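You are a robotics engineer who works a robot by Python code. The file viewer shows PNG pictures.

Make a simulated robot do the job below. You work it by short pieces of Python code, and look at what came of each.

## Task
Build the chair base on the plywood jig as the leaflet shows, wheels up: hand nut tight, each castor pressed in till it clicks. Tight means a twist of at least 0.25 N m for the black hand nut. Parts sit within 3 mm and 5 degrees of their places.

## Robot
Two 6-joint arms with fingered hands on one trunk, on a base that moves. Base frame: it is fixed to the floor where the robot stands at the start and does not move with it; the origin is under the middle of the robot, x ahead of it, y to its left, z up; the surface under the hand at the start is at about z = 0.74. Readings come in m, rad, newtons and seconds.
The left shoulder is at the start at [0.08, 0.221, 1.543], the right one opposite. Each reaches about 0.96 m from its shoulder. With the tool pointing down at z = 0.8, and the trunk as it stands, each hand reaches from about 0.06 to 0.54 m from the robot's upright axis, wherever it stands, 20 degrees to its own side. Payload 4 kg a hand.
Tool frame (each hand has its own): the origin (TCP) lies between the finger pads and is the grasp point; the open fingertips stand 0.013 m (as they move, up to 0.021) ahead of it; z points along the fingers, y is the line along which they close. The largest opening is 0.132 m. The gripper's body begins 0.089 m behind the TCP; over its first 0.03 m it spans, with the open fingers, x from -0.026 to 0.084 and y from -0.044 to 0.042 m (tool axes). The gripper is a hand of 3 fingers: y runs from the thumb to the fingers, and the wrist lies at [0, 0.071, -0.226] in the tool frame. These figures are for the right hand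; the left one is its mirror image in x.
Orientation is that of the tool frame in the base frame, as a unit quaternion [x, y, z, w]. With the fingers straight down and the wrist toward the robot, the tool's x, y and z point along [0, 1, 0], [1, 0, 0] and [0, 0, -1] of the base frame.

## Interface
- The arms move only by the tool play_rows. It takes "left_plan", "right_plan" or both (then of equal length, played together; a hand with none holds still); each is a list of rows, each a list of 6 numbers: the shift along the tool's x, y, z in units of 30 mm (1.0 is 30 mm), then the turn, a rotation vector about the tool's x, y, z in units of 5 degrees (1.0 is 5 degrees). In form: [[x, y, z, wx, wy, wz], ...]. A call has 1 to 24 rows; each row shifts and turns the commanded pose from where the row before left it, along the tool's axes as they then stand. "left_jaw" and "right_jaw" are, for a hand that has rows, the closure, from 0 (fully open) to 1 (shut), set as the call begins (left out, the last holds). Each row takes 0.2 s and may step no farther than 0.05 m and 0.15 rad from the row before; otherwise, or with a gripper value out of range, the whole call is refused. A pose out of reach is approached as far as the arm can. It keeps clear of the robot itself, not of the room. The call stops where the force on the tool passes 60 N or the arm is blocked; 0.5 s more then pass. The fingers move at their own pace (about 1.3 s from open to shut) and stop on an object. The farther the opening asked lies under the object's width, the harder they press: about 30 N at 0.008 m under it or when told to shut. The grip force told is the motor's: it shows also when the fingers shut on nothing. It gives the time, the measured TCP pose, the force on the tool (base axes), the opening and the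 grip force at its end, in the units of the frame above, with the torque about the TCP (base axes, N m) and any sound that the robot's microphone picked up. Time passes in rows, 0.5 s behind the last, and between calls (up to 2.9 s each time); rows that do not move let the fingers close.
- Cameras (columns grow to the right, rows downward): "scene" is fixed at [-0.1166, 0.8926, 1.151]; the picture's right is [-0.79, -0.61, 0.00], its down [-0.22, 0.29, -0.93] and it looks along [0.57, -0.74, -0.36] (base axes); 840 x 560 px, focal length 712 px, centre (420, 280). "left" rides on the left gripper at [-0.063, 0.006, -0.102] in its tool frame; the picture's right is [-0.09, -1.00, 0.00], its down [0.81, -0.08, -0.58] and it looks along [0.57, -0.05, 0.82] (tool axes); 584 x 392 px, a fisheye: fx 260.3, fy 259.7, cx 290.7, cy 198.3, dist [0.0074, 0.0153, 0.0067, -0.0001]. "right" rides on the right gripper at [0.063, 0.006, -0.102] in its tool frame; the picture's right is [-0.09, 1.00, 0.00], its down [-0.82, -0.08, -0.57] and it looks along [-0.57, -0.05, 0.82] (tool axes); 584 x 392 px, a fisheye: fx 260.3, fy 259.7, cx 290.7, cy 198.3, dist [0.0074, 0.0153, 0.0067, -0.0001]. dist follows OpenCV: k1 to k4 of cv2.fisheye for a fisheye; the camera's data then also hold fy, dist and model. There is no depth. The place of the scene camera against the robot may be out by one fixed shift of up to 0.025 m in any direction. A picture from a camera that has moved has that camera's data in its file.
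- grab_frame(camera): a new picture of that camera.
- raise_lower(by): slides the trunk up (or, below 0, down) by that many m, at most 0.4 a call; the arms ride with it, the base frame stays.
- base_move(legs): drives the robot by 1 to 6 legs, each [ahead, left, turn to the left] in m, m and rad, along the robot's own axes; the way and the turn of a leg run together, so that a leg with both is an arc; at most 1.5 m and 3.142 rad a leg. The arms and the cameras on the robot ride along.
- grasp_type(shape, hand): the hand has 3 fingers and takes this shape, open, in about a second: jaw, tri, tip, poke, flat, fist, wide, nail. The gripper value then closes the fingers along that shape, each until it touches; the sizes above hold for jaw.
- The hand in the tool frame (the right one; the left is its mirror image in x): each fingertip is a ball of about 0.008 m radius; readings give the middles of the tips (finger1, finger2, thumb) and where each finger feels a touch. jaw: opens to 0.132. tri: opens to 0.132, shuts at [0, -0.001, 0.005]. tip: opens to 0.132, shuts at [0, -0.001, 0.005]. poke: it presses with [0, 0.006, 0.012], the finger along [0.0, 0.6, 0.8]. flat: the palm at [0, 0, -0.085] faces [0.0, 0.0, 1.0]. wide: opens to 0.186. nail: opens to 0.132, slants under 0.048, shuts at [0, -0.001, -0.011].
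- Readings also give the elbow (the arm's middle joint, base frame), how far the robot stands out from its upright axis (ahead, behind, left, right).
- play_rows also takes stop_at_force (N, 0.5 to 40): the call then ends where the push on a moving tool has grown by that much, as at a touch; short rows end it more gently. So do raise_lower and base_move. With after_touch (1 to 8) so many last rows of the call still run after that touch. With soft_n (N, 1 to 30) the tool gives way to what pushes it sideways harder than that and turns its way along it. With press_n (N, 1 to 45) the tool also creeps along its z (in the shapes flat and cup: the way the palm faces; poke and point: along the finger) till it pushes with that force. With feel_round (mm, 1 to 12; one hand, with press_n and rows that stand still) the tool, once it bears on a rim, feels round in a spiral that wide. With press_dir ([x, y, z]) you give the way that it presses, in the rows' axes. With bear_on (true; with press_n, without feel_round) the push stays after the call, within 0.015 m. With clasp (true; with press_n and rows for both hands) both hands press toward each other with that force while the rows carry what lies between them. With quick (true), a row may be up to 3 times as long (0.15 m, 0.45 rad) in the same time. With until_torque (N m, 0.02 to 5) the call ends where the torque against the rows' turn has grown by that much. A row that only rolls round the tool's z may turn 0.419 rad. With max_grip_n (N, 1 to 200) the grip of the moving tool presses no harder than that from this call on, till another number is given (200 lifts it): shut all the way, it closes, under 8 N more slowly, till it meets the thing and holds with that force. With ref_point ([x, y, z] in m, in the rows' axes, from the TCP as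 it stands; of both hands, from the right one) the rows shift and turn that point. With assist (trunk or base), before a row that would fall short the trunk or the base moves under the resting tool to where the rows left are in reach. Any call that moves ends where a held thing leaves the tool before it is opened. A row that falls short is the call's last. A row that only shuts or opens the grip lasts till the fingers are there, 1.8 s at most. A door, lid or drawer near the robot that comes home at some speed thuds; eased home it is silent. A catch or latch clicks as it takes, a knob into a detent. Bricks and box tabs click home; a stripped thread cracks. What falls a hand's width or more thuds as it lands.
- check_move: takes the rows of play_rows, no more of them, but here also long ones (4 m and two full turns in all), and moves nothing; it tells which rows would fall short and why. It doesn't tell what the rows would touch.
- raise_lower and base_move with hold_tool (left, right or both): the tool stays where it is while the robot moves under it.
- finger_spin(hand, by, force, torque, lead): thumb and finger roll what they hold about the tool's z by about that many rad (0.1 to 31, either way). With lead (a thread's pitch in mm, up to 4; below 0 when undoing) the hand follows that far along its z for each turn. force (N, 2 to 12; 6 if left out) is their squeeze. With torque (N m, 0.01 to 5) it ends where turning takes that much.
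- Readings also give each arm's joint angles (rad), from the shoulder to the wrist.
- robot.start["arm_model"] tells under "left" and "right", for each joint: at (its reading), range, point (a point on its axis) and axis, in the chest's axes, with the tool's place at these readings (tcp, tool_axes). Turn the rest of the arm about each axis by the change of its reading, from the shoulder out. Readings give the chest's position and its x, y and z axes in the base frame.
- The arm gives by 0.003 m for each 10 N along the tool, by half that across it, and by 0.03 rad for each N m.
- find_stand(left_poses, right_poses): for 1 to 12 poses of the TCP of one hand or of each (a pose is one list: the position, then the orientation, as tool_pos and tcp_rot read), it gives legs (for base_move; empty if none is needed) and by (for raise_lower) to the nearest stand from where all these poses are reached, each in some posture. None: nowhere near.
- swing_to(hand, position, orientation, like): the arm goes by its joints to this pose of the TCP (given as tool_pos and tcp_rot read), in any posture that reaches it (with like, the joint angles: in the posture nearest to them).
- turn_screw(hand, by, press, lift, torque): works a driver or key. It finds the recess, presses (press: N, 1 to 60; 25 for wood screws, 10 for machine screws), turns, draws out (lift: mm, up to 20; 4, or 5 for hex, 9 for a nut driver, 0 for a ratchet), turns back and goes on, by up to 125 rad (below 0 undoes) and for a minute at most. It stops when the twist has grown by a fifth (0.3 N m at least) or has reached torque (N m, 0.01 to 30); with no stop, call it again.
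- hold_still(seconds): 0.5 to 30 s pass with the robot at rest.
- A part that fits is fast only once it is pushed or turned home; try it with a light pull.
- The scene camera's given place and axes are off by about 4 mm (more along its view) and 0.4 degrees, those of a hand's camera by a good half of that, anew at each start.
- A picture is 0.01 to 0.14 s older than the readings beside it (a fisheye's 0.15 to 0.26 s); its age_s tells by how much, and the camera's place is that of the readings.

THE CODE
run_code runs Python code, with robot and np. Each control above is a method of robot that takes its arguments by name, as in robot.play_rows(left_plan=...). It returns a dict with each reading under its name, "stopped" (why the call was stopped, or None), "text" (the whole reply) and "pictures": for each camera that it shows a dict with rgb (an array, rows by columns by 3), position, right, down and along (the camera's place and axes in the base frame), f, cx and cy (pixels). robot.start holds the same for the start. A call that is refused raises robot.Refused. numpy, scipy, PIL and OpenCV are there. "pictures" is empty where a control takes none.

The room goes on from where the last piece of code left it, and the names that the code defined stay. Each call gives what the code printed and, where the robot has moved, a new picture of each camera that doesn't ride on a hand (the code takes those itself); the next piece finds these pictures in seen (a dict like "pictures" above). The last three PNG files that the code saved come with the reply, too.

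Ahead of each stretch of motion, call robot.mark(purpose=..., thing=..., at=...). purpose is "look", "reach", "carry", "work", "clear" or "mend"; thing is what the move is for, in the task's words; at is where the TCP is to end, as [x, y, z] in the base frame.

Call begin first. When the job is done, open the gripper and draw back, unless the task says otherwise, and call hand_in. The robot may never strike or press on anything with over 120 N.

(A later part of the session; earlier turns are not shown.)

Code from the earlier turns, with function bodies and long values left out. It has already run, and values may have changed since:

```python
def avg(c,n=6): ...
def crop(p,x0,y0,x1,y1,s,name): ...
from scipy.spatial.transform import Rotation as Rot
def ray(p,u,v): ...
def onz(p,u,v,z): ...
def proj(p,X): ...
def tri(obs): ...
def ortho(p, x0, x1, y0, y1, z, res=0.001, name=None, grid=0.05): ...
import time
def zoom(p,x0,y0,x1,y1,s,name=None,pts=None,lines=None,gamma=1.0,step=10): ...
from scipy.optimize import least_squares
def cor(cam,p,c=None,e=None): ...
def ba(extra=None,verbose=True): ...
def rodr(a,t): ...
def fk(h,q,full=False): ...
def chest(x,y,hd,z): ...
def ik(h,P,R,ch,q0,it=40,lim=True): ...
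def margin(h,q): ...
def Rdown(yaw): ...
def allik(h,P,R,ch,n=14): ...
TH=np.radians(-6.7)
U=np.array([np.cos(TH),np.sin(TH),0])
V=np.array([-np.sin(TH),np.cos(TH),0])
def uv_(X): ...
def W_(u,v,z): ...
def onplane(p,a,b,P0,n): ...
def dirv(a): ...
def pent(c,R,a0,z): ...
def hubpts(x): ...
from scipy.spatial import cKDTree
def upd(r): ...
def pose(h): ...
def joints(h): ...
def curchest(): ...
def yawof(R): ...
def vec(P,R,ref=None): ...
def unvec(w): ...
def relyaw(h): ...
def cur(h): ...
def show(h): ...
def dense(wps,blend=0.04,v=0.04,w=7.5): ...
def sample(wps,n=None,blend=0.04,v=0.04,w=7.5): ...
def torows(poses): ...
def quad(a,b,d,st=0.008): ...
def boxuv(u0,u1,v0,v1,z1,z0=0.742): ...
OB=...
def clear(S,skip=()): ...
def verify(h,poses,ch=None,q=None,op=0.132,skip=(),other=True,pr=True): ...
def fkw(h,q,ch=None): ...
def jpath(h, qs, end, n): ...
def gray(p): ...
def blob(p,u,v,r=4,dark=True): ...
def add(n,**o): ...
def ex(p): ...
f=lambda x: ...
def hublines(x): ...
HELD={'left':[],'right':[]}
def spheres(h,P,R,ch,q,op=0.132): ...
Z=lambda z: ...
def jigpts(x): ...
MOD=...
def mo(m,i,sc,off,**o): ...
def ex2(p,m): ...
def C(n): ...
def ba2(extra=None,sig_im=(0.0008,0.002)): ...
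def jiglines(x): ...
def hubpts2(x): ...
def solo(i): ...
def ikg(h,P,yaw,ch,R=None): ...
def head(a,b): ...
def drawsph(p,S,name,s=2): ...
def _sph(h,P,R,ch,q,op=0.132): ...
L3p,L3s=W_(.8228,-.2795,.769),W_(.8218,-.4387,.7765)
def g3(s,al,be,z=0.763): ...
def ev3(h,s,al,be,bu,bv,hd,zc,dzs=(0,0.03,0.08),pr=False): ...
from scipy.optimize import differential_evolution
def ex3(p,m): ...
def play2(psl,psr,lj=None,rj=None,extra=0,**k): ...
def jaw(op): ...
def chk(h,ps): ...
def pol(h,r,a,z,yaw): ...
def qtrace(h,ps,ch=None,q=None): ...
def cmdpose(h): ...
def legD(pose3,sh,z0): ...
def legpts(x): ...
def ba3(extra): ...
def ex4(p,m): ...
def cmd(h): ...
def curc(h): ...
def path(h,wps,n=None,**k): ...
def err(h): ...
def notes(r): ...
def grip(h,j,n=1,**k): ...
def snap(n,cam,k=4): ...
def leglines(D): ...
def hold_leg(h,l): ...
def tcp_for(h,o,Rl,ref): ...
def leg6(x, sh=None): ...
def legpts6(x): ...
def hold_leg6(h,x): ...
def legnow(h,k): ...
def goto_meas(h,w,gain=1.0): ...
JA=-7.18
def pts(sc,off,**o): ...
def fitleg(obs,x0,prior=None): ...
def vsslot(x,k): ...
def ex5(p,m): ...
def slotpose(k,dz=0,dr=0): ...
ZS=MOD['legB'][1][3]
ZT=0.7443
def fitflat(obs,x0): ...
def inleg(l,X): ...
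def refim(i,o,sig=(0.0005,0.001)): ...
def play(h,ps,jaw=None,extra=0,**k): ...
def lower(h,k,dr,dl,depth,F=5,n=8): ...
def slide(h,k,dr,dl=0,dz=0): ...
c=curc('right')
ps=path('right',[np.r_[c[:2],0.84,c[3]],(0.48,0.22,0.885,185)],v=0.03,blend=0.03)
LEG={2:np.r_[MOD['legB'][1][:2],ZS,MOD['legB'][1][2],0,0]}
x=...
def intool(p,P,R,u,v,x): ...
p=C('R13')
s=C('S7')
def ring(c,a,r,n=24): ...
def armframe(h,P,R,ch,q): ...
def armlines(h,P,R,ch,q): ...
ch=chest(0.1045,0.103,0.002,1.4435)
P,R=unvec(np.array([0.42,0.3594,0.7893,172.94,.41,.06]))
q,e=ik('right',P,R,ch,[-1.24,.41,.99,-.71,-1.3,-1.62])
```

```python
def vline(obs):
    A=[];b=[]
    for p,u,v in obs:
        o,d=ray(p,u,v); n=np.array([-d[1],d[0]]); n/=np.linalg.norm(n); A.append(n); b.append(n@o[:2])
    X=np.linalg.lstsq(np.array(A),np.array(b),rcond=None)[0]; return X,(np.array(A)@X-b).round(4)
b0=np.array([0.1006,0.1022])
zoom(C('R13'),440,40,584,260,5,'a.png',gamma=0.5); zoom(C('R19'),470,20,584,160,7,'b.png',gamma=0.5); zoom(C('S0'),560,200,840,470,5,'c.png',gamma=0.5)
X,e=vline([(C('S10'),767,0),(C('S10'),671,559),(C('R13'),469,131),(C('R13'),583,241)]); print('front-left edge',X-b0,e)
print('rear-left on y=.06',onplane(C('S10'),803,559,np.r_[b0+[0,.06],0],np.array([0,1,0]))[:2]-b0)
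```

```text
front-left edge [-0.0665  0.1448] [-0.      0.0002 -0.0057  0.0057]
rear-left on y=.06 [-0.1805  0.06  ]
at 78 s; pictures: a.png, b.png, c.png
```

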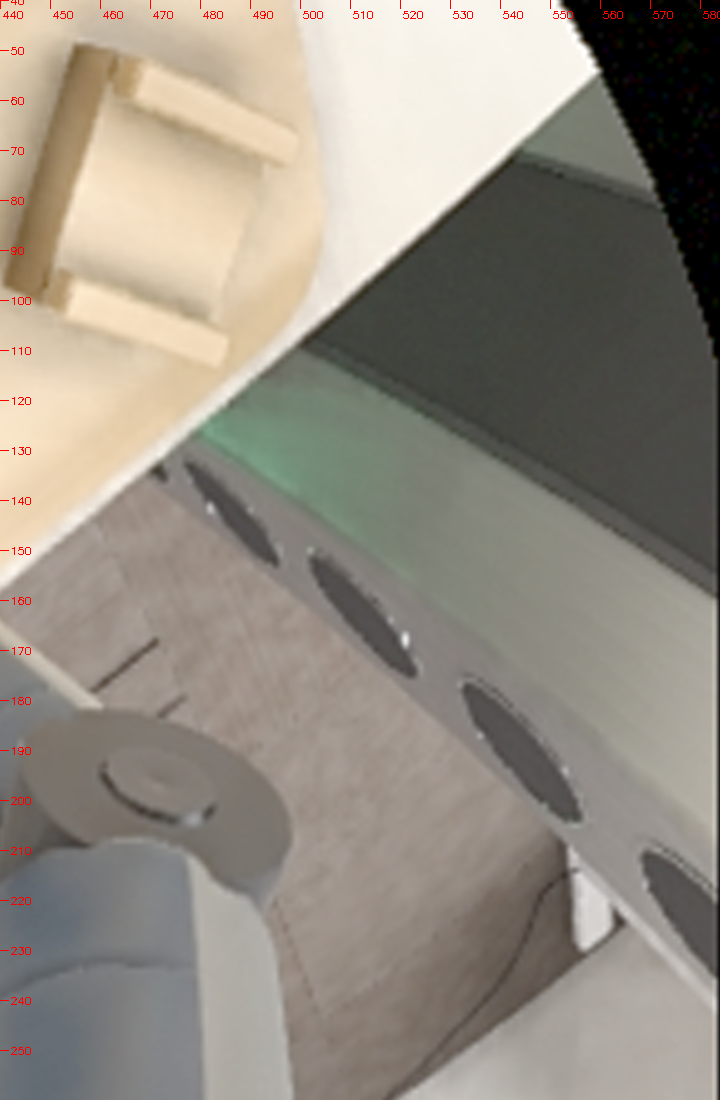

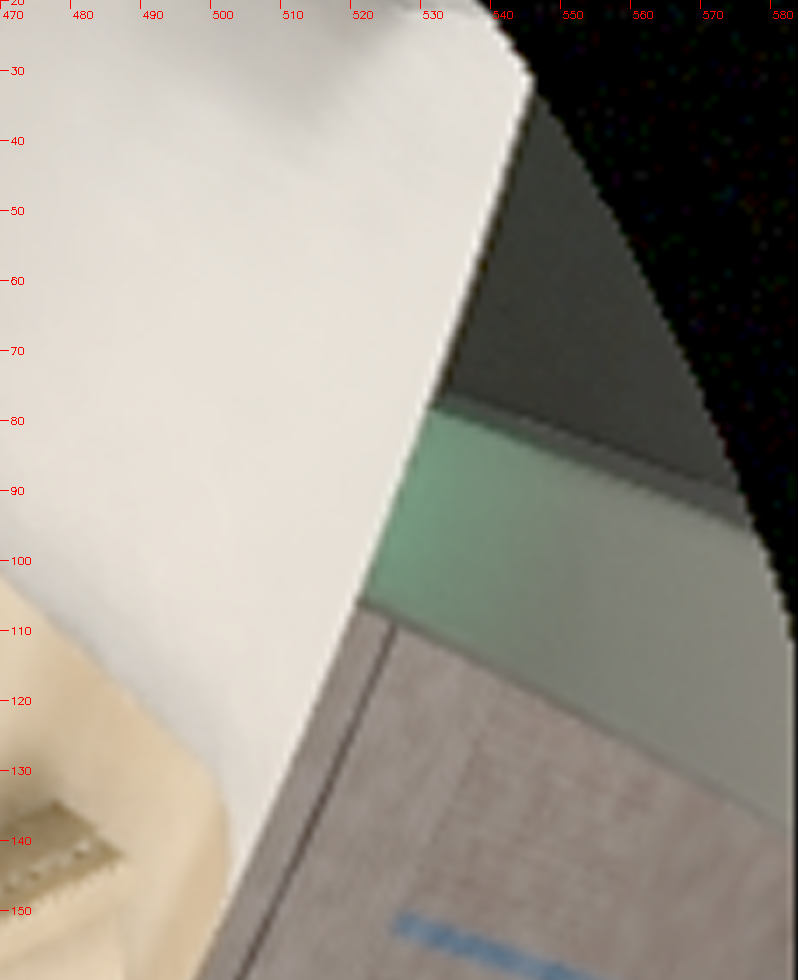

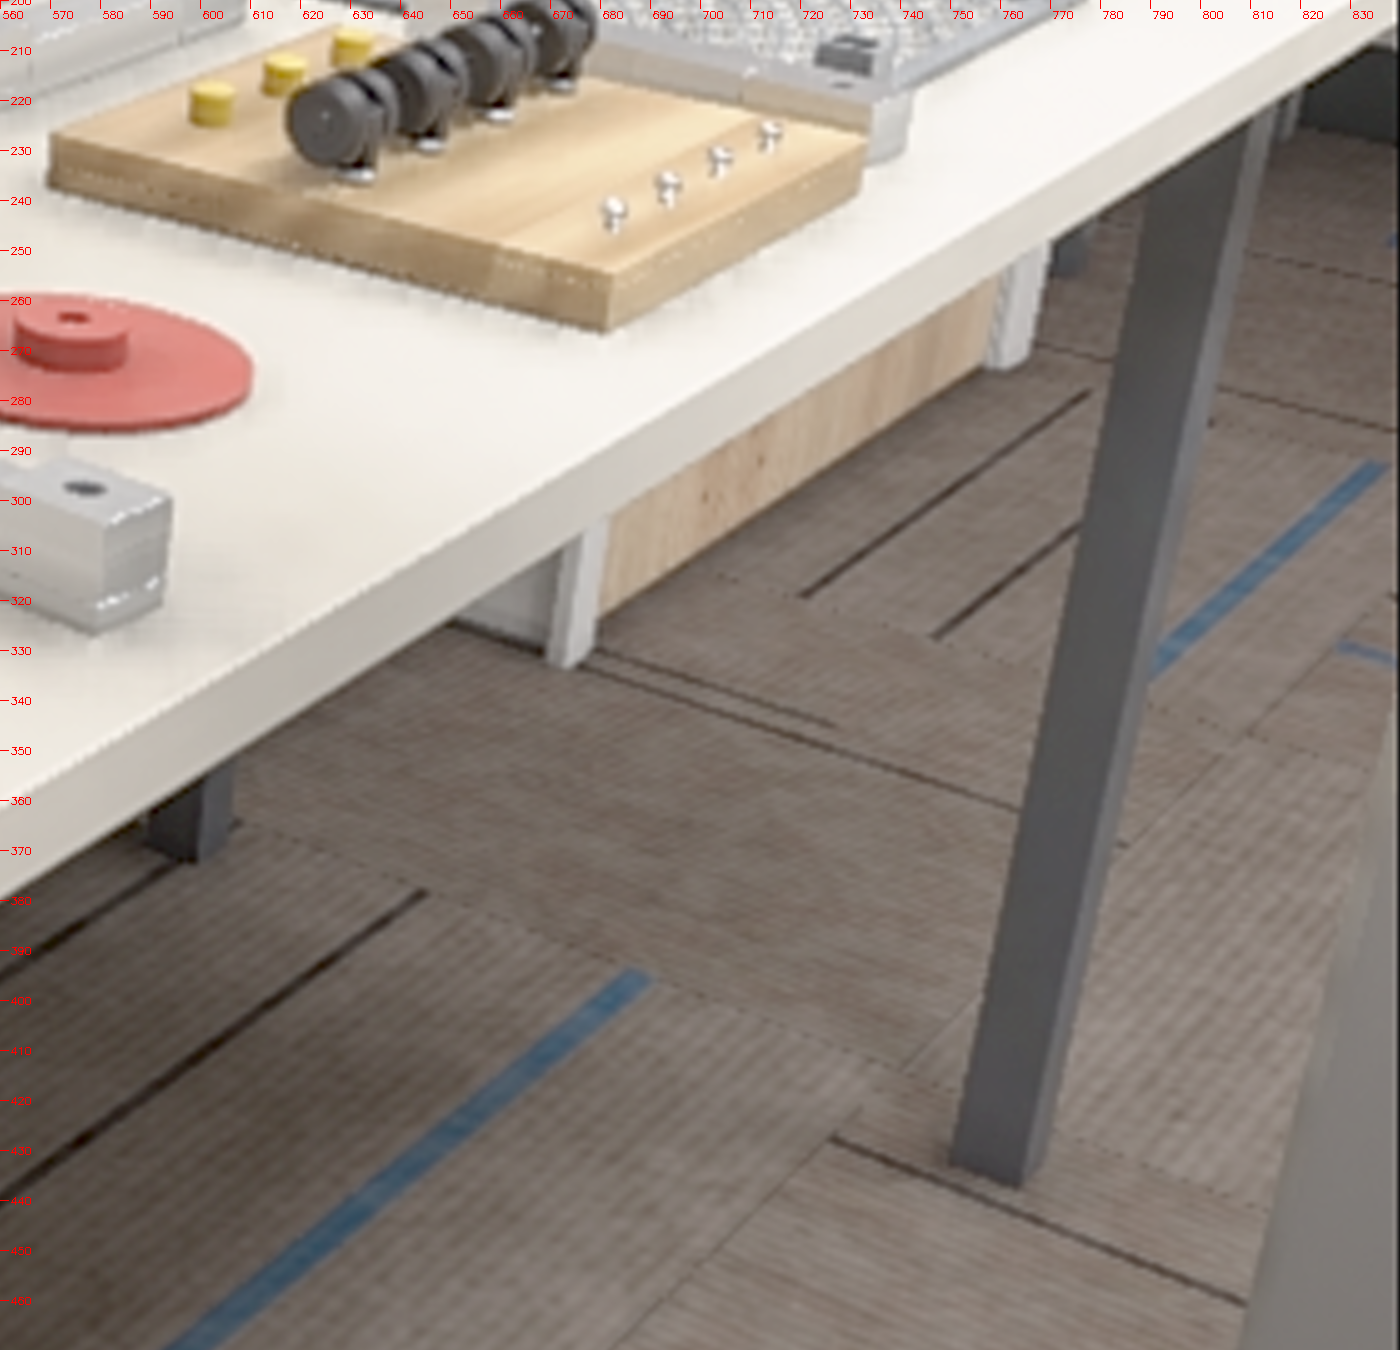

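```python
X,e=vline([(C('S10'),767,0),(C('S10'),671,559),(C('R13'),479,126),(C('R13'),583,208),(C('R19'),521,106),(C('R19'),583,138)]); print('front-left edge',X-b0,e)
X,e=vline([(C('R13'),499,109),(C('R13'),583,159),(C('R19'),531,78),(C('R19'),578,96)]); print('slot left edge',X-b0,e)
X,e=vline([(C('R13'),499,109),(C('R13'),583,159),(C('R19'),531,78),(C('R19'),578,96),(C('S10'),671,559)]); print(X-b0,e)
print('slot right on x',[onplane(C('R13'),543,70,np.r_[b0+[xx,0],0],np.array([1,0,0]))[:2]-b0 for xx in(-.06,-.04)])
X,e=vline([(C('S10'),803,559),(C('R13'),469,131),(C('R13'),583,241)]); print('rear-left',X-b0,e)
print('door frame foot',[uv_(onz(C('S0'),*a,0)) for a in[(673.5,334),(679,329),(762,274),(766,270)]])
print('table legs',[uv_(onz(C('S0'),*a,0)) for a in[(763.5,438),(750,433),(599.5,372.5),(589,369)]])
print('back edge',[uv_(onz(C(i),*a,ZT)) for i,a in[('R15',(243,332)),('R15',(387,320)),('R14',(255,267)),('R14',(360,258)),('R2',(140,10)),('R2',(225,172)),('R4',(62,62)),('R4',(215,272))]])
zoom(C('R4'),30,40,270,340,4,'a.png',gamma=1.5); zoom(C('R0'),330,0,500,350,4,'b.png',gamma=1.0)
```

```text
front-left edge [-0.061  0.119] [-0.0004 -0.0001 -0.0002  0.0014 -0.     -0.0012]
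slot left edge [-0.0632  0.0618] [ 0.0001 -0.0001 -0.0005  0.0005]
[-0.0511  0.0645] [ 0.0029  0.0027 -0.0034 -0.0023 -0.0026]
slot right on x [array([-0.06  , -0.0633]), array([-0.04  , -0.0471])]
rear-left [-0.1827  0.1151] [ 0.0002 -0.0074  0.0073]
door frame foot [array([ 0.7366, -1.4593,  0.    ]), array([ 0.7412, -1.5136,  0.    ]), array([ 0.7302, -2.3122,  0.    ]), array([ 0.7358, -2.3764,  0.    ])]
table legs [array([ 0.256 , -1.0083,  0.    ]), array([ 0.2925, -1.007 ,  0.    ]), array([ 0.7801, -1.0169,  0.    ]), array([ 0.8173, -1.0134,  0.    ])]
back edge [array([ 0.854 , -0.8864,  0.7443]), array([ 0.8519, -0.6072,  0.7443]), array([ 0.8526, -0.8758,  0.7443]), array([ 0.854 , -0.6296,  0.7443]), array([ 0.8579, -0.0941,  0.7443]), array([0.8561, 0.1953, 0.7443]), array([ 0.8561, -0.0326,  0.7443]), array([0.8462, 0.2075, 0.7443])]
at 78 s; pictures: a.png, b.png
```

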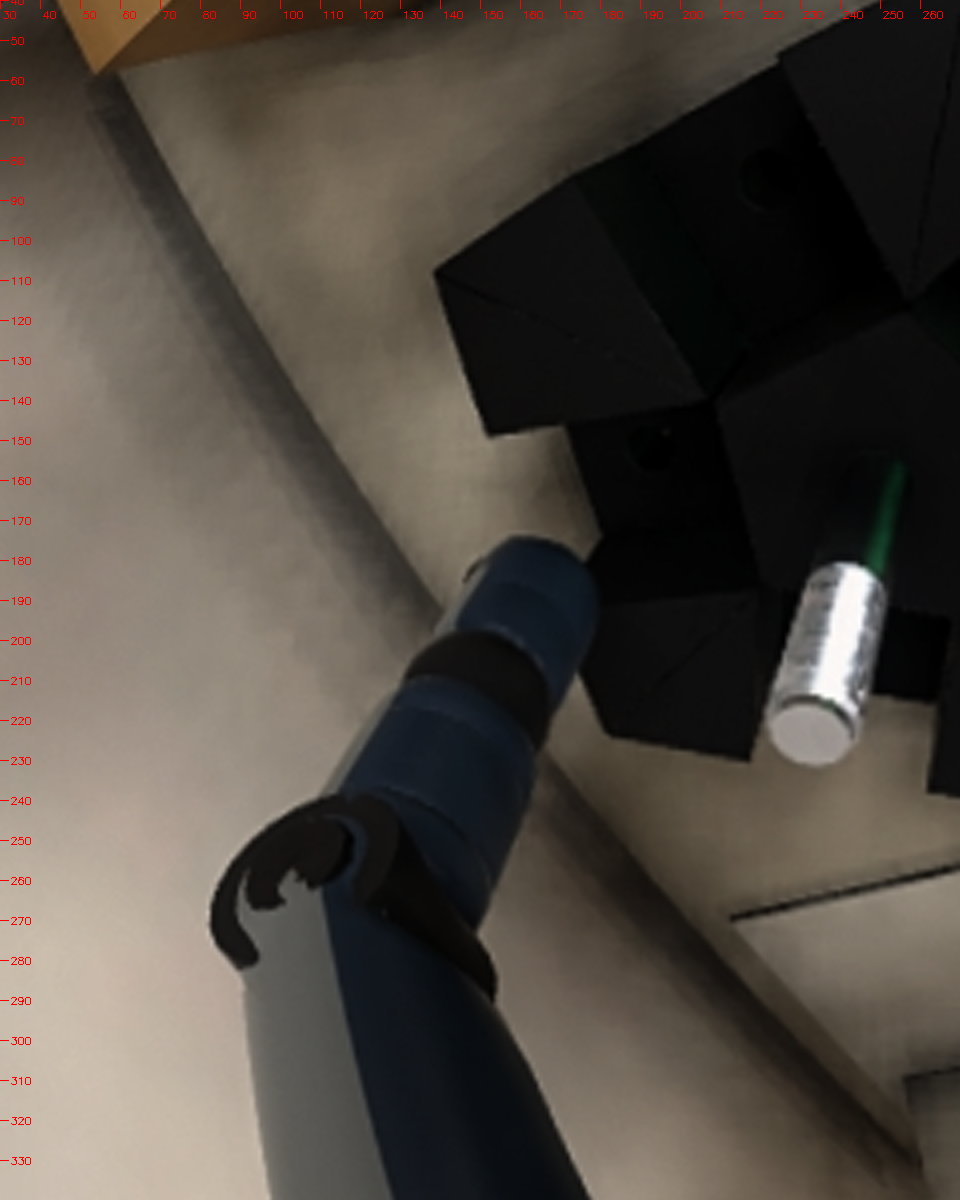

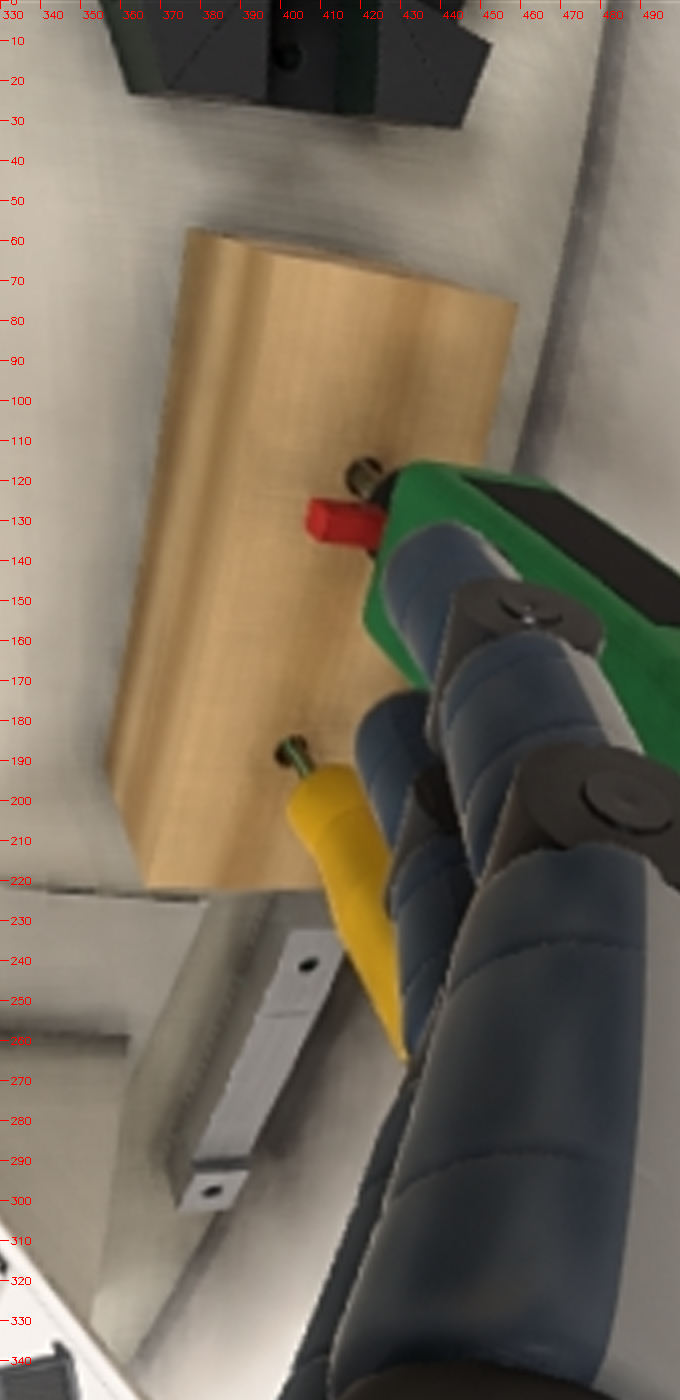

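```python
print([uv_(onz(C('R4'),*a,ZT)) for a in[(51,68),(88,143)]])
l3=fitflat({'R0':pts(4,(330,0),pin=(308,964),soc=(212,1191),itm=(288,929),otm=(191,1210),otp=(231,1210),stm=(196,1171),stp=(248,1171))},np.r_[L3p[:2],-97]); L3p=np.r_[l3[:2],0]; psi3=l3[2]; print(uv_(L3p),psi3+6.7)
WALL=0.868
OB['wall']=quad(W_(WALL,-1.2,.7),W_(WALL,1.0,.7),W_(WALL,-1.2,1.5),0.006)
OB['leaf2']=np.r_[quad(W_(.591,-.246,.747),W_(.546,-.655,.747),W_(.741,-.2615,1.0105),0.004),quad(W_(.77,-.348,.745),W_(.747,-.58,.745),W_(.665,-.336,.89))]
OB['yellow']=np.array([W_(.759,-.145,z)+.0125*dirv(a) for z in np.arange(.83,.942,.004) for a in range(0,360,30)]); TR={k:cKDTree(v) for k,v in OB.items()}
RING=np.array([[np.cos(t),np.sin(t)] for t in np.arange(0,6.28,6.283/8)])
def _sph(h,P,R,ch,q,op=0.132):
    sx=1 if h=='right' else -1; S=[]
    def cap(a,b,r,n,nm): S.extend([(a+(b-a)*(k/max(n-1,1)),r,nm) for k in range(n)])
    T=lambda x,y,z:P+R@np.array([sx*x,y,z]); g=op/2+0.008; gk=0.0405+0.41*g
    for x in(.012,-.012): cap(T(x,.03,-.092),T(x,gk,-.054),.0105,4,'finger'); cap(T(x,gk,-.054),T(x,g+.018,-.017),.0095,4,'finger'); cap(T(x,g+.018,-.017),T(x,g,.005),.0085,3,'ftip')
    cap(T(0,-.03,-.092),T(0,-gk,-.053),.011,4,'thumb'); cap(T(0,-gk,-.053),T(0,-g,.004),.0095,6,'thumb')
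    cap(T(0,-.013,-.119),T(0,.014,-.119),.033,3,'palm'); cap(T(0,-.022,-.135),T(0,.0,-.14),.023,2,'palm'); cap(T(-.03,0,-.1),T(-.03,0,-.125),.011,2,'palm')
    cap(T(.045,.006,-.118),T(.068,.006,-.112),.021,2,'cam'); cap(T(0,.017,-.16),T(0,.025,-.172),.03,2,'hand'); cap(T(0,.04,-.19),T(0,.05,-.202),.039,2,'hand')
    pt,ax,d=armframe(h,P,R,ch,q); w=pt[4]+Z(0.001); a=ax[4]; e2=np.cross(a,d)
    cap(w-.012*a,w+.012*a,.037,2,'wrist')
    for sg in(1,-1): S.extend([(w+sg*.029*a+.025*(c*d+s_*e2),.013,'wrist') for c,s_ in RING])
    cap(w+.03*d,w+.062*d,.04,3,'fore1'); cap(w+.09*d,w+.19*d,.03,8,'fore2'); cap(w+.22*d,pt[2],.048,5,'fore3'); cap(pt[2],pt[1],.058,8,'upper')
    return S
def g3(s,al,be,o,z=None):
    R=Rot.from_rotvec(np.radians(al)*V).as_matrix()@Rot.from_rotvec(-np.radians(be)*U).as_matrix()@Rdown(psi3+o)
    t=np.array([[.012,.022,.005],[-.012,.022,.005],[0,-.022,.003]])@R.T; z=0.7538-t[:,2].min()
    c=(t[0]+t[1])/4+t[2]/2
    return np.r_[(L3p+s*dirv(psi3)-c)[:2],z],R,z+t[:,2].max()
def stand(bv,hd,zc,gap=0.035):
    a=np.radians(hd); bu=0.185-gap-(-0.061*np.cos(a)+0.119*abs(np.sin(a))); b=W_(bu,bv,0); return chest(b[0],b[1],a+TH,zc),bu
def ev3(h,o,s,al,be,bv,hd,zc,pr=False):
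    ch,bu=stand(bv,hd,zc); P,R,ztop=g3(s,al,be,o); q,e,rel=ikg(h,P,psi3+o,ch,R)
    if e>1e-3: return -0.05-e
    m=min(margin(h,q),q[2]-0.3); S_=_sph(h,P,R,ch,q,0.04); X=np.array([a[0] for a in S_]); r=np.array([a[1] for a in S_]); c=9
    for k in('wall','leaf2','yellow','green','toolblock'):
        d=TR[k].query(X,distance_upper_bound=0.15)[0]-r+(0.008 if k=='wall' else 0); i=d.argmin(); c=min(c,d[i])
        if pr: print('   ',k,round(d[i]-(0.008 if k=='wall' else 0),4),S_[i][2],end=';')
    if pr: print('\n  ',np.round(q,2),'ztop %.4f bu %.3f'%(ztop,bu))
    return c+min(0,m-0.05)*0.1+min(0,0.7658-ztop)*3
for h in('right','left'):
  for o in(90,-90):
    for s in(0.08,0.055):
      o_=differential_evolution(lambda x:-ev3(h,o,s,*x),[(-24,5),(-15,30),(-.6,.3),(-40,40),(1.2,1.58)],maxiter=25,popsize=9,seed=1,polish=False,tol=0)
      print(h,o,s,o_.x,-o_.fun); ev3(h,o,s,*o_.x,pr=True)
```

```text
[array([ 0.8698, -0.0359,  0.7443]), array([0.8767, 0.034 , 0.7443])]
flat leg [  0.7842  -0.3735 -96.6531] [-0.3  0.1  0.5 -0.1  0.2  0.1 -3.1  0.3 -0.1 -0.8  0.1  0.6  0.6 -0.4]
[ 0.8224 -0.2794  0.    ] -89.9531286203451
right 90 0.08 [-17.4504  -3.5069  -0.1998  21.2731   1.5078] 0.00677120485811381
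    wall -0.0012 finger;    leaf2 0.0069 fore1;    yellow 0.1238 cam;    green inf finger;    toolblock 0.0949 cam;
   [ 0.36  0.59  0.4   0.05 -1.38 -0.04] ztop 0.7658 bu 0.164
right 90 0.055 [-16.2728  -1.8266  -0.3075   9.3464   1.4583] 0.006172125259757703
    wall -0.0018 finger;    leaf2 0.0077 fore1;    yellow 0.0969 cam;    green inf finger;    toolblock 0.0707 cam;
   [-0.16  0.69  0.38  0.15 -1.46  0.26] ztop 0.7646 bu 0.191
right -90 0.08 [ 4.7272 29.9774  0.1738 29.2921  1.2098] -0.0011681556866660458
    wall -0.0091 palm;    leaf2 -0.0012 wrist;    yellow 0.0291 fore1;    green 0.0915 fore2;    toolblock 0.076 palm;
   [ 1.04  0.41  1.51 -0.04 -1.15  2.4 ] ztop 0.7657 bu 0.145
right -90 0.055 [ 3.6179 29.9531  0.2315 13.7117  1.3911] 0.0009910047416324952
    wall -0.007 thumb;    leaf2 0.0114 wrist;    yellow 0.0166 wrist;    green 0.0683 fore1;    toolblock 0.0563 palm;
   [ 0.75  0.44  0.92 -0.08 -0.58  2.47] ztop 0.7658 bu 0.181
left 90 0.08 [-16.8372  -0.2394  -0.4337 -39.5242   1.5067] 0.006716359864418908
    wall -0.0013 finger;    leaf2 0.0075 fore1;    yellow inf finger;    green inf finger;    toolblock 0.1261 palm;
   [ 0.6   0.59  0.4   0.03 -1.4   0.08] ztop 0.7647 bu 0.121
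left 90 0.055 [-16.069    0.2245  -0.5033 -31.7702   1.5056] 0.006408341862344076
    wall -0.0016 finger;    leaf2 0.0085 fore1;    yellow 0.1379 palm;    green inf finger;    toolblock 0.1019 palm;
   [ 0.6   0.6   0.38 -0.02 -1.4  -0.04] ztop 0.7641 bu 0.139
left -90 0.08 [ -6.5698  -3.4246  -0.5131 -12.9104   1.5195] -0.023485027102769333
    wall -0.0087 thumb;    leaf2 -0.0235 wrist;    yellow 0.1263 cam;    green inf finger;    toolblock 0.0953 cam;
   [ 0.09  0.28  0.81 -0.48 -0.32 -2.63] ztop 0.7615 bu 0.183
left -90 0.055 [ 3.6219 29.998  -0.2038 -0.6229  1.2419] 0.0010242257243338352
    wall -0.007 thumb;    leaf2 0.0115 wrist;    yellow 0.0146 fore1;    green 0.0711 fore1;    toolblock 0.0111 cam;
   [-0.45  0.43  1.38  0.09 -1.03 -2.49] ztop 0.7658 bu 0.210
at 78 s; pictures: none, as the robot has not moved
```

```python
_sph0=_sph
def _sph(h,P,R,ch,q,op=0.132):
    S=[a for a in _sph0(h,P,R,ch,q,op) if a[2] not in('finger','ftip')]; sx=1 if h=='right' else -1
    T=lambda x,y,z:P+R@np.array([sx*x,y,z]); g=op/2+0.008; gk=0.0405+0.41*g
    for x in(.012,-.012):
        for a,b,r,n,nm in[(T(x,.03,-.092),T(x,gk,-.054),.0105,4,'finger'),(T(x,gk,-.054),T(x,g+.015,-.016),.009,4,'finger'),(T(x,g+.015,-.016),T(x,g,.005),.0085,3,'ftip')]:
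            S.extend([(a+(b-a)*(k/(n-1)),r,nm) for k in range(n)])
    return S
def p3(u,v,z,al,be,ga):
    return W_(u,v,z),Rot.from_rotvec(np.radians(al)*V).as_matrix()@Rot.from_rotvec(-np.radians(be)*U).as_matrix()@Rdown(psi3+90+ga)
KEYS=('wall','leaf2','yellow','green','toolblock')
def margins(h,P,R,ch,q,op=0.04,held=()):
    q,e=ik(h,P,R,ch,q,lim=False); S_=_sph(h,P,R,ch,q,op)+[(P+R@p,r,'held') for p,r in held]; X=np.array([a[0] for a in S_]); r=np.array([a[1] for a in S_]); out={}
    d=WALL-X@U-r; i=d.argmin(); out['wall']=(d[i],S_[i][2])
    for k in KEYS[1:]:
        d=np.minimum(TR[k].query(X,distance_upper_bound=0.12)[0],0.12)-r; i=d.argmin(); out[k]=(d[i],S_[i][2])
    return q,e,out
def optexit(h,ch,k0,zs):
    P0,R0_=p3(*k0); held=[(R0_.T@(L3p+s*dirv(psi3)+Z(ZT+.014)-P0),0.019) for s in np.linspace(-0.008,0.163,10)]
    q0,e,rel=ikg(h,P0,psi3+90,ch,R0_); n=len(zs); scl=np.array([.01,.03,5,8,8])
    x0=np.array([[k0[0]-.006,min(k0[1]+max(0,z-.78)*1.0,-.215),k0[3],0,0] for z in zs]); Q=[]; q=q0
    for k,z in zip(x0,zs): q,e,_=margins(h,*p3(k[0],k[1],z,*k[2:]),ch,q); Q.append(q)
    memo={}
    def one(i,k):
        key=(i,k.tobytes())
        if key not in memo:
            q,e,m=margins(h,*p3(k[0],k[1],zs[i],*k[2:]),ch,Q[i],held=held)
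            memo[key]=[max(0,(0.014 if kk=='wall' else 0.022)-m[kk][0])/0.002 for kk in KEYS]+[max(0,0.06-margin(h,q))/0.02,e/0.0005]
        return memo[key]
    def f(x):
        K=x.reshape(n,5)*scl; A=np.r_[[np.r_[k0[:2],k0[3:]]],K]/scl
        return np.r_[np.concatenate([one(i,K[i]) for i in range(n)]),0.7*np.diff(A,2,axis=0).ravel(),0.35*np.diff(A,axis=0).ravel()]
    s=least_squares(f,(x0/scl).ravel(),diff_step=None,x_scale=1,max_nfev=30,jac='2-point'); K=s.x.reshape(n,5)*scl
    out=[np.array(k0)]+[np.r_[k[:2],z,k[2:]] for k,z in zip(K,zs)]; q=q0
    for k in out:
        q,e,m=margins(h,*p3(*k),ch,q,held=held); print(np.round(k,3),np.round(q,2),{a:(round(b[0]*1000),b[1]) for a,b in m.items() if b[0]<0.03})
    return np.array(out),held
zs=np.array([0.78,0.805,0.83,0.86,0.89,0.92,0.95,0.99,1.03,1.07])
P,R,zt=g3(0.075,-18,0,90); k0=np.r_[uv_(P),-18,0,0]; print(k0,zt)
for h,st in(('right',(-0.22,22,1.525)),('left',(-0.48,-25,1.525))):
    ch,bu=stand(*st,gap=0.03); print(h,bu); t0=time.time(); ex_=optexit(h,ch,k0,zs); globals()['EX_'+h]=ex_; print(time.time()-t0)
```

```text
[  0.8212  -0.3544   0.7635 -18.       0.       0.    ] 0.7654976637028859
right 0.1669800305120805
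[  0.821  -0.354   0.763 -18.      0.      0.   ] [ 0.3   0.7   0.11  0.03 -1.2   0.07] {'wall': (2, 'finger'), 'leaf2': (9, 'thumb')}
[  0.818  -0.348   0.78  -15.368  -1.181  -3.027] [ 0.3   0.75  0.07  0.09 -1.25  0.07] {'wall': (3, 'wrist'), 'leaf2': (19, 'thumb')}
[  0.809  -0.306   0.805 -18.814  22.15   -1.602] [ 0.04  0.76  0.09 -0.14 -1.32  0.63] {'wall': (12, 'wrist'), 'leaf2': (22, 'hand'), 'toolblock': (22, 'held')}
[  0.812  -0.284   0.83  -19.578  29.115  -8.526] [-0.03  0.79  0.09 -0.13 -1.35  0.86] {'wall': (9, 'finger'), 'yellow': (20, 'cam'), 'toolblock': (25, 'held')}
[  0.819  -0.239   0.86  -17.216  24.132  -1.517] [-0.07  0.87  0.06 -0.09 -1.45  0.72] {'wall': (-5, 'wrist'), 'yellow': (9, 'palm'), 'toolblock': (18, 'held')}
[  0.819  -0.239   0.89  -21.342  33.101   3.073] [-0.14  0.88  0.08 -0.21 -1.55  0.85] {'wall': (2, 'wrist'), 'yellow': (12, 'cam'), 'green': (20, 'cam'), 'toolblock': (26, 'held')}
[  0.816  -0.115   0.92  -18.897  16.779   9.651] [-0.25  0.97  0.08 -0.04 -1.57  0.64] {'wall': (6, 'wrist'), 'yellow': (11, 'thumb'), 'green': (6, 'thumb')}
[  0.814  -0.118   0.95  -20.188  23.658  10.541] [-0.28  1.    0.09 -0.1  -1.67  0.73] {'wall': (9, 'finger'), 'yellow': (13, 'thumb'), 'green': (11, 'held')}
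[  0.81   -0.123   0.99  -22.792  35.6     2.018] [-0.32  1.03  0.09 -0.13 -1.74  1.02] {'wall': (11, 'finger'), 'green': (20, 'held')}
[  0.808  -0.093   1.03  -22.477  35.195   4.435] [-0.35  1.09  0.09 -0.12 -1.83  1.01] {'wall': (14, 'wrist'), 'green': (22, 'held')}
[  0.803  -0.073   1.07  -21.381  35.003   8.915] [-0.38  1.15  0.09 -0.12 -1.94  0.95] {'wall': (14, 'wrist')}
14.718993663787842
left 0.15999320186209243
[  0.821  -0.354   0.763 -18.      0.      0.   ] [ 0.35  0.7   0.12  0.03 -1.2   0.06] {'wall': (2, 'finger'), 'leaf2': (9, 'thumb')}
[  0.813  -0.399   0.78  -17.376  -7.03   -2.464] [ 0.2   0.73  0.09 -0.03 -1.24  0.27] {'wall': (10, 'finger'), 'leaf2': (17, 'thumb')}
[  0.805  -0.392   0.805 -18.481 -21.264  -9.7  ] [ 0.1   0.75  0.09 -0.23 -1.38  0.48] {'wall': (14, 'wrist'), 'leaf2': (24, 'thumb')}
[  0.804  -0.35    0.83  -20.443 -31.901 -19.96 ] [ 0.09  0.71  0.16 -0.44 -1.55  0.5 ] {'wall': (15, 'wrist'), 'leaf2': (22, 'held')}
[  0.807  -0.3     0.86  -22.928 -41.084 -32.275] [ 0.11  0.69  0.21 -0.66 -1.7   0.42] {'wall': (14, 'wrist'), 'leaf2': (21, 'held')}
[  0.805  -0.234   0.89  -20.972 -48.817 -39.728] [ 0.2   0.74  0.09 -0.84 -1.76  0.34] {'wall': (3, 'wrist'), 'leaf2': (11, 'palm')}
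[  0.803  -0.22    0.92  -21.31   45.549  17.698] [ 0.94  0.86  0.07  0.41 -1.78 -0.76] {'wall': (5, 'wrist'), 'yellow': (17, 'palm'), 'green': (16, 'palm'), 'toolblock': (21, 'held')}
[  0.812  -0.165   0.95  -24.506  42.133  27.427] [ 1.02  0.91  0.08  0.44 -1.86 -0.65] {'wall': (8, 'wrist'), 'yellow': (15, 'thumb'), 'green': (13, 'palm')}
[  0.805  -0.127   0.99  -27.072  50.799   8.36 ] [ 1.09  0.96  0.09  0.31 -1.86 -1.09] {'wall': (12, 'wrist'), 'green': (19, 'held')}
[  0.799  -0.053   1.03  -23.086  45.834   1.984] [ 1.16  1.05  0.11  0.18 -1.89 -1.14] {'wall': (14, 'wrist'), 'green': (21, 'held')}
[  0.795  -0.027   1.07  -21.765  44.769   5.663] [ 1.19  1.13  0.06  0.16 -1.97 -1.09] {'wall': (14, 'wrist')}
20.788513898849487
at 78 s; pictures: none, as the robot has not moved
```

```python
def optexit(h,ch,k0,zs,vend=-0.21):
    P0,R0_=p3(*k0); held=[(R0_.T@(L3p+s*dirv(psi3)+Z(ZT+.014)-P0),0.019) for s in np.linspace(-0.008,0.163,10)]
    q0,e,rel=ikg(h,P0,psi3+90,ch,R0_); n=len(zs); scl=np.array([.01,.03,5,8,8])
    x0=np.array([[k0[0]-.006,min(k0[1]+max(0,z-.79)*1.2,vend),k0[3],0,0] for z in zs]); Q=[]; q=q0
    for k,z in zip(x0,zs): q,e,_=margins(h,*p3(k[0],k[1],z,*k[2:]),ch,q); Q.append(q)
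    memo={}
    def one(i,k):
        key=(i,k.tobytes())
        if key not in memo:
            q,e,m=margins(h,*p3(k[0],k[1],zs[i],*k[2:]),ch,Q[i],held=held)
            memo[key]=[max(0,(0.012 if kk=='wall' else 0.02)-m[kk][0])/0.002 for kk in KEYS]+[max(0,0.06-margin(h,q))/0.02,max(0,0.33-q[2])/0.02,k[3]/10,k[4]/10]
        return np.array(memo[key])
    def f(x):
        K=x.reshape(n,5)*scl; A=np.r_[[np.r_[k0[:2],k0[3:]]],K]/scl
        return np.r_[np.concatenate([one(i,K[i]) for i in range(n)]),0.9*np.diff(A,2,axis=0).ravel(),0.4*np.diff(A,axis=0).ravel(),(A[1]-A[0])*[1,3,1,4,2]]
    def jac(x):
        f0=f(x); return np.array([(f(x+0.03*np.eye(len(x))[j])-f0)/0.03 for j in range(len(x))]).T
    s=least_squares(f,(x0/scl).ravel(),jac=jac,max_nfev=30); K=s.x.reshape(n,5)*scl
    out=[np.array(k0)]+[np.r_[k[:2],z,k[2:]] for k,z in zip(K,zs)]; q=q0
    for k in out:
        q,e,m=margins(h,*p3(*k),ch,q,held=held); print(np.round(k,3),np.round(q,2),{a:(round(b[0]*1000),b[1]) for a,b in m.items() if b[0]<0.03})
    return np.array(out),held
P,R,zt=g3(0.07,-18,0,90); k0=np.r_[uv_(P),-18,0,0]; print(k0,zt)
for h,st in(('right',(-0.20,22,1.512)),('left',(-0.48,-25,1.515))):
    ch,bu=stand(*st,gap=0.03); print(h,bu); t0=time.time(); ex_=optexit(h,ch,k0,zs); globals()['EX_'+h]=ex_; print(time.time()-t0)
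```

```text
[  0.8212  -0.3494   0.7635 -18.       0.       0.    ] 0.7654976637028859
right 0.1669800305120805
[  0.821  -0.349   0.763 -18.      0.      0.   ] [ 0.33  0.55  0.46  0.02 -1.4   0.05] {'wall': (2, 'finger'), 'leaf2': (2, 'fore1')}
[  0.815  -0.359   0.78  -14.938  -2.231  -0.503] [ 0.37  0.51  0.59  0.04 -1.54 -0.  ] {'wall': (6, 'wrist'), 'leaf2': (13, 'fore1')}
[  0.81   -0.345   0.805 -15.179  -4.219   0.061] [ 0.35  0.42  0.83  0.07 -1.68 -0.01] {'wall': (11, 'finger'), 'leaf2': (19, 'fore1')}
[  0.811  -0.322   0.83  -17.204  -7.529   1.586] [ 0.33  0.35  1.    0.1  -1.75 -0.03] {'wall': (11, 'finger'), 'leaf2': (22, 'palm')}
[  0.816  -0.296   0.86  -15.793 -11.007   1.992] [ 0.3   0.37  1.07  0.16 -1.85 -0.03] {'wall': (5, 'finger'), 'leaf2': (12, 'palm')}
[  0.812  -0.215   0.89  -19.12    0.238   1.74 ] [ 0.05  0.37  1.16  0.1  -1.89  0.32] {'wall': (11, 'finger'), 'leaf2': (19, 'palm'), 'yellow': (22, 'held')}
[  0.813  -0.187   0.92  -21.486   1.974   1.535] [-0.02  0.37  1.24  0.09 -1.93  0.41] {'wall': (12, 'finger'), 'yellow': (20, 'thumb'), 'green': (20, 'held')}
[  0.815  -0.181   0.95  -25.671   0.535  -0.375] [-0.02  0.33  1.39  0.1  -1.95  0.44] {'wall': (12, 'finger'), 'yellow': (20, 'thumb'), 'green': (21, 'held')}
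[  0.818  -0.164   0.99  -31.629  -1.147  -2.78 ] [-0.05  0.29  1.54  0.11 -1.95  0.5 ] {'wall': (12, 'finger'), 'green': (25, 'held')}
[  0.821  -0.151   1.03  -37.816  -2.563  -4.645] [-0.08  0.27  1.67  0.1  -1.94  0.54] {'wall': (13, 'ftip')}
[  0.824  -0.141   1.07  -43.836  -3.884  -6.252] [-0.11  0.25  1.79  0.08 -1.93  0.56] {'wall': (12, 'ftip')}
3.7281646728515625
left 0.15999320186209243
[  0.821  -0.349   0.763 -18.      0.      0.   ] [ 0.36  0.58  0.39  0.03 -1.36  0.06] {'wall': (2, 'finger'), 'leaf2': (4, 'fore1')}
[  0.814  -0.35    0.78  -14.781   0.185   0.298] [ 0.37  0.52  0.55  0.04 -1.52  0.06] {'wall': (5, 'wrist'), 'leaf2': (12, 'fore1')}
[  0.808  -0.343   0.805 -14.751   1.067  -0.772] [ 0.38  0.42  0.81  0.03 -1.68  0.03] {'wall': (11, 'wrist'), 'leaf2': (19, 'fore1')}
[  0.81   -0.338   0.83  -15.565   0.047  -2.993] [ 0.38  0.37  0.97 -0.01 -1.77  0.01] {'wall': (12, 'finger'), 'leaf2': (22, 'palm')}
[  0.816  -0.318   0.86  -15.537  -2.633  -4.783] [ 0.4   0.36  1.07 -0.07 -1.87 -0.02] {'wall': (5, 'finger'), 'leaf2': (11, 'palm')}
[  0.812  -0.225   0.89  -16.718   2.714  -4.518] [ 0.62  0.34  1.2  -0.09 -1.93 -0.3 ] {'wall': (10, 'finger'), 'leaf2': (18, 'palm'), 'yellow': (29, 'held')}
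[  0.813  -0.188   0.92  -20.857   0.161  -1.102] [ 0.69  0.31  1.33 -0.1  -1.96 -0.3 ] {'wall': (11, 'finger'), 'leaf2': (19, 'cam'), 'yellow': (20, 'thumb'), 'green': (23, 'held')}
[  0.816  -0.18    0.95  -26.45   -1.826  -0.724] [ 0.7   0.25  1.48 -0.1  -1.96 -0.29] {'wall': (11, 'finger'), 'yellow': (19, 'thumb'), 'green': (21, 'held')}
[  0.82   -0.118   0.99  -33.7    -0.733  -0.241] [ 0.86  0.26  1.57 -0.06 -1.93 -0.43] {'wall': (12, 'finger'), 'green': (24, 'held')}
[  0.823  -0.084   1.03  -42.552  -0.258  -0.201] [ 0.95  0.24  1.68  0.02 -1.88 -0.51] {'wall': (12, 'ftip')}
[  0.826  -0.063   1.07  -50.947  -0.302  -0.431] [ 1.02  0.23  1.77  0.1  -1.83 -0.55] {'wall': (12, 'ftip')}
5.3348143100738525
at 78 s; pictures: none, as the robot has not moved
```

```python
def optpath(h,ch,init,held,op=0.04,mw=0.012,mo_=0.02,pr=True,wfirst=1):
    init=np.array(init,float); n=len(init)-1; scl=np.array([.01,.025,.012,5,8,8]); k0=init[0]
    q0,e,rel=ikg(h,p3(*k0)[0],psi3+90,ch,p3(*k0)[1]); Q=[]; q=q0
    for k in init[1:]: q,e,_=margins(h,*p3(*k),ch,q); Q.append(q)
    memo={}
    def one(i,k):
        key=(i,k.tobytes())
        if key not in memo:
            q,e,m=margins(h,*p3(*k),ch,Q[i],op=op,held=held)
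            memo[key]=np.array([max(0,(mw if kk=='wall' else mo_)-m[kk][0])/0.002 for kk in KEYS]+[max(0,0.07-margin(h,q))/0.02,max(0,0.3-q[2])/0.02,k[4]/12,k[5]/10])
        return memo[key]
    def f(x):
        K=x.reshape(n,6)*scl; A=np.r_[[k0],K]/scl; D=A-init/scl
        return np.r_[np.concatenate([one(i,K[i]) for i in range(n)]),1.5*np.diff(D,2,axis=0).ravel(),0.8*np.diff(D,axis=0).ravel(),D[1]*[1,4,4,1,6,3]*wfirst,D[-1,:3]*2,0.5*np.diff(A[:,3:],2,axis=0).ravel()]
    def jac(x):
        f0=f(x); I=np.eye(len(x)); return np.array([(f(x+0.03*I[j])-f0)/0.03 for j in range(len(x))]).T
    s=least_squares(f,(init[1:]/scl).ravel(),jac=jac,max_nfev=30); out=np.r_[[k0],s.x.reshape(n,6)*scl]; q=q0
    for k in out:
        q,e,m=margins(h,*p3(*k),ch,q,op=op,held=held)
        if pr: print(np.round(k,3),np.round(q,2),{a:(round(b[0]*1000),b[1]) for a,b in m.items() if b[0]<0.03})
    return out
P,R,zt=g3(0.072,-17.5,0,90); k0=np.r_[uv_(P),-17.5,0,0]
for st in[(-0.2,25),(-0.25,25),(-0.3,25),(-0.25,35),(-0.3,35),(-0.35,35),(-0.15,35),(-0.2,35)]:
    for zc in np.arange(1.55,1.45,-0.002):
        ch,bu=stand(*st,zc,gap=0.027); q,e,rel=ikg('right',P,psi3+90,ch,R)
        if e<1e-4 and q[2]>0.3: break
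    q,e,m=margins('right',P,R,ch,q); print(st,round(zc,3),round(bu,3),np.round(q,2),{a:(round(b[0]*1000,1),b[1]) for a,b in m.items() if b[0]<0.03})
held3=[(R.T@(L3p+s*dirv(psi3)+Z(ZT+.014)-P),0.019) for s in np.linspace(-0.008,0.163,10)]
ch,bu=stand(-0.23,32,1.53,gap=0.027)
init=[k0,(.818,k0[1],.778,-16,0,0),(.812,k0[1],.797,-16,0,0),(.81,-.335,.818,-16,0,0),(.81,-.31,.835,-17,0,0),(.81,-.285,.848,-17,0,0),(.81,-.26,.86,-17,0,0),(.81,-.235,.872,-18,0,0),(.81,-.215,.89,-19,0,0),(.812,-.195,.915,-21,0,0),(.812,-.18,.945,-24,0,0),(.812,-.16,.975,-28,0,0),(.81,-.14,1.005,-32,0,0),(.77,-.135,1.015,-33,0,0)]
EXI=optpath('right',ch,init,held3)
```

```text
(-0.2, 25) 1.522 0.163 [ 0.4   0.61  0.3   0.01 -1.31  0.03] {'wall': (np.float64(1.5), 'finger'), 'leaf2': (np.float64(9.1), 'fore1')}
(-0.25, 25) 1.516 0.163 [ 0.3   0.59  0.36  0.05 -1.35  0.11] {'wall': (np.float64(1.5), 'finger'), 'leaf2': (np.float64(7.6), 'fore1')}
(-0.3, 25) 1.508 0.163 [ 0.2   0.63  0.33  0.09 -1.34  0.2 ] {'wall': (np.float64(1.5), 'finger'), 'leaf2': (np.float64(8.9), 'fore1')}
(-0.25, 35) 1.524 0.14 [ 0.54  0.6   0.32  0.03 -1.32  0.06] {'wall': (np.float64(1.5), 'finger'), 'leaf2': (np.float64(9.0), 'fore1')}
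(-0.3, 35) 1.518 0.14 [ 0.44  0.61  0.32  0.07 -1.32  0.15] {'wall': (np.float64(1.5), 'finger'), 'leaf2': (np.float64(9.3), 'fore1')}
(-0.35, 35) 1.506 0.14 [ 0.34  0.62  0.35  0.1  -1.35  0.23] {'wall': (np.float64(1.5), 'finger'), 'leaf2': (np.float64(8.5), 'fore1')}
(-0.15, 35) 1.522 0.14 [ 0.74  0.61  0.31 -0.05 -1.31 -0.1 ] {'wall': (np.float64(1.5), 'finger'), 'leaf2': (np.float64(8.4), 'fore1')}
(-0.2, 35) 1.524 0.14 [ 0.64  0.58  0.36 -0.01 -1.34 -0.02] {'wall': (np.float64(1.5), 'finger'), 'leaf2': (np.float64(7.3), 'fore1')}
[  0.821  -0.351   0.763 -17.5     0.      0.   ] [ 0.51  0.68  0.15  0.02 -1.22  0.04] {'wall': (2, 'finger'), 'leaf2': (10, 'thumb')}
[  0.818  -0.351   0.772 -14.452  -0.42   -0.785] [ 0.51  0.69  0.16  0.03 -1.29  0.04] {'wall': (0, 'wrist'), 'leaf2': (15, 'thumb')}
[  0.811  -0.343   0.778 -12.822   0.615  -2.228] [ 0.49  0.67  0.21  0.05 -1.35  0.09] {'wall': (-1, 'wrist'), 'leaf2': (15, 'thumb')}
[  0.808  -0.313   0.785 -11.729   5.168  -2.986] [ 0.4   0.68  0.21  0.04 -1.39  0.23] {'wall': (-5, 'wrist'), 'leaf2': (28, 'fore1'), 'toolblock': (20, 'held')}
[  0.811  -0.298   0.797 -13.67   14.897  -4.451] [ 0.3   0.69  0.21 -0.03 -1.4   0.46] {'wall': (-4, 'wrist'), 'leaf2': (28, 'fore1'), 'toolblock': (16, 'held')}
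[  0.815  -0.251   0.816 -13.836  17.859  -7.709] [ 0.2   0.75  0.16  0.01 -1.4   0.62] {'wall': (-8, 'wrist'), 'yellow': (17, 'cam'), 'toolblock': (12, 'held')}
[ 0.811 -0.227  0.838 -9.246 14.512 -8.161] [ 0.19  0.77  0.21  0.08 -1.52  0.58] {'wall': (-22, 'wrist'), 'yellow': (11, 'palm'), 'toolblock': (5, 'held')}
[  0.816  -0.223   0.838 -12.177  15.089  -2.907] [ 0.17  0.77  0.21  0.02 -1.51  0.55] {'wall': (-17, 'wrist'), 'yellow': (7, 'palm'), 'green': (29, 'cam'), 'toolblock': (8, 'held')}
[  0.823  -0.215   0.864 -14.823  20.105   6.27 ] [ 0.11  0.8   0.21 -0.11 -1.59  0.55] {'wall': (-18, 'wrist'), 'yellow': (7, 'palm'), 'green': (13, 'cam'), 'toolblock': (12, 'held')}
[  0.832  -0.193   0.895 -18.116  24.171  10.325] [ 0.04  0.84  0.21 -0.17 -1.65  0.61] {'wall': (-16, 'wrist'), 'yellow': (8, 'thumb'), 'green': (0, 'cam')}
[  0.827  -0.132   0.937 -20.371  25.15   14.201] [-0.07  0.9   0.21 -0.17 -1.73  0.66] {'wall': (-4, 'finger'), 'yellow': (9, 'thumb'), 'green': (13, 'cam')}
[  0.821  -0.114   0.956 -21.109  26.591  15.285] [-0.11  0.93  0.21 -0.17 -1.78  0.7 ] {'wall': (1, 'finger'), 'yellow': (22, 'thumb'), 'green': (12, 'thumb')}
[  0.826  -0.07    0.993 -21.803  29.786  11.854] [-0.16  1.04  0.11 -0.13 -1.8   0.83] {'wall': (-2, 'finger'), 'green': (11, 'thumb')}
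[  0.791  -0.037   1.015 -15.069  26.753   6.764] [-0.2   1.07  0.13  0.01 -1.85  0.87] {'wall': (11, 'wrist'), 'green': (16, 'held')}
at 78 s; pictures: none, as the robot has not moved
```

```python
ch,bu=stand(-0.22,30,1.521,gap=0.027); print(bu,ch[0])
EXI=optpath('right',ch,init,held3)
```

```text
0.15132754963085077 [ 0.1246 -0.2362  1.521 ]
[  0.821  -0.351   0.763 -17.5     0.      0.   ] [ 0.48  0.57  0.4   0.02 -1.36  0.04] {'wall': (2, 'finger'), 'leaf2': (6, 'fore1')}
[  0.815  -0.356   0.782 -15.038  -1.116  -0.891] [ 0.5   0.49  0.6   0.03 -1.53  0.02] {'wall': (6, 'wrist'), 'leaf2': (14, 'fore1')}
[  0.808  -0.358   0.802 -14.619  -2.009  -1.305] [ 0.51  0.41  0.81  0.04 -1.66  0.01] {'wall': (12, 'wrist'), 'leaf2': (19, 'fore1')}
[  0.807  -0.341   0.819 -14.591  -3.124  -2.729] [ 0.49  0.38  0.91  0.09 -1.73  0.05] {'wall': (12, 'wrist'), 'leaf2': (28, 'hand')}
[  0.809  -0.312   0.829 -15.54   -4.337  -5.679] [ 0.45  0.36  0.96  0.15 -1.74  0.13] {'wall': (12, 'finger'), 'leaf2': (21, 'palm'), 'toolblock': (22, 'held')}
[  0.812  -0.277   0.836 -15.48   -4.335  -9.258] [ 0.38  0.37  0.96  0.22 -1.74  0.24] {'wall': (8, 'finger'), 'leaf2': (16, 'palm'), 'toolblock': (19, 'held')}
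[  0.812  -0.235   0.849 -16.171  -0.056  -9.584] [ 0.27  0.38  0.99  0.21 -1.75  0.4 ] {'wall': (9, 'finger'), 'leaf2': (18, 'palm'), 'yellow': (19, 'cam'), 'toolblock': (19, 'held')}
[  0.81   -0.215   0.864 -17.616   0.27   -6.044] [ 0.22  0.37  1.06  0.18 -1.78  0.41] {'wall': (12, 'finger'), 'leaf2': (26, 'palm'), 'yellow': (20, 'cam'), 'toolblock': (29, 'held')}
[  0.81   -0.206   0.885 -18.911   0.165  -2.604] [ 0.19  0.35  1.15  0.15 -1.84  0.39] {'wall': (13, 'finger'), 'leaf2': (27, 'palm'), 'yellow': (24, 'held')}
[  0.813  -0.195   0.913 -21.249   0.278  -0.968] [ 0.16  0.33  1.25  0.13 -1.89  0.41] {'wall': (12, 'finger'), 'yellow': (25, 'held'), 'green': (26, 'held')}
[  0.814  -0.184   0.944 -24.696   0.582  -1.068] [ 0.13  0.31  1.38  0.11 -1.93  0.45] {'wall': (12, 'finger'), 'yellow': (20, 'thumb'), 'green': (22, 'held')}
[  0.816  -0.163   0.975 -29.36    0.738  -1.974] [ 0.07  0.29  1.48  0.1  -1.94  0.51] {'wall': (13, 'finger'), 'yellow': (23, 'thumb'), 'green': (20, 'held')}
[  0.813  -0.141   1.004 -34.326   0.031  -2.25 ] [ 0.02  0.27  1.59  0.07 -1.93  0.56] {'wall': (20, 'finger'), 'green': (27, 'held')}
[  0.771  -0.134   1.014 -36.807  -1.027  -2.483] [-0.05  0.16  1.75  0.07 -1.94  0.62] {'leaf2': (29, 'held'), 'green': (21, 'held')}
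at 78 s; pictures: none, as the robot has not moved
```

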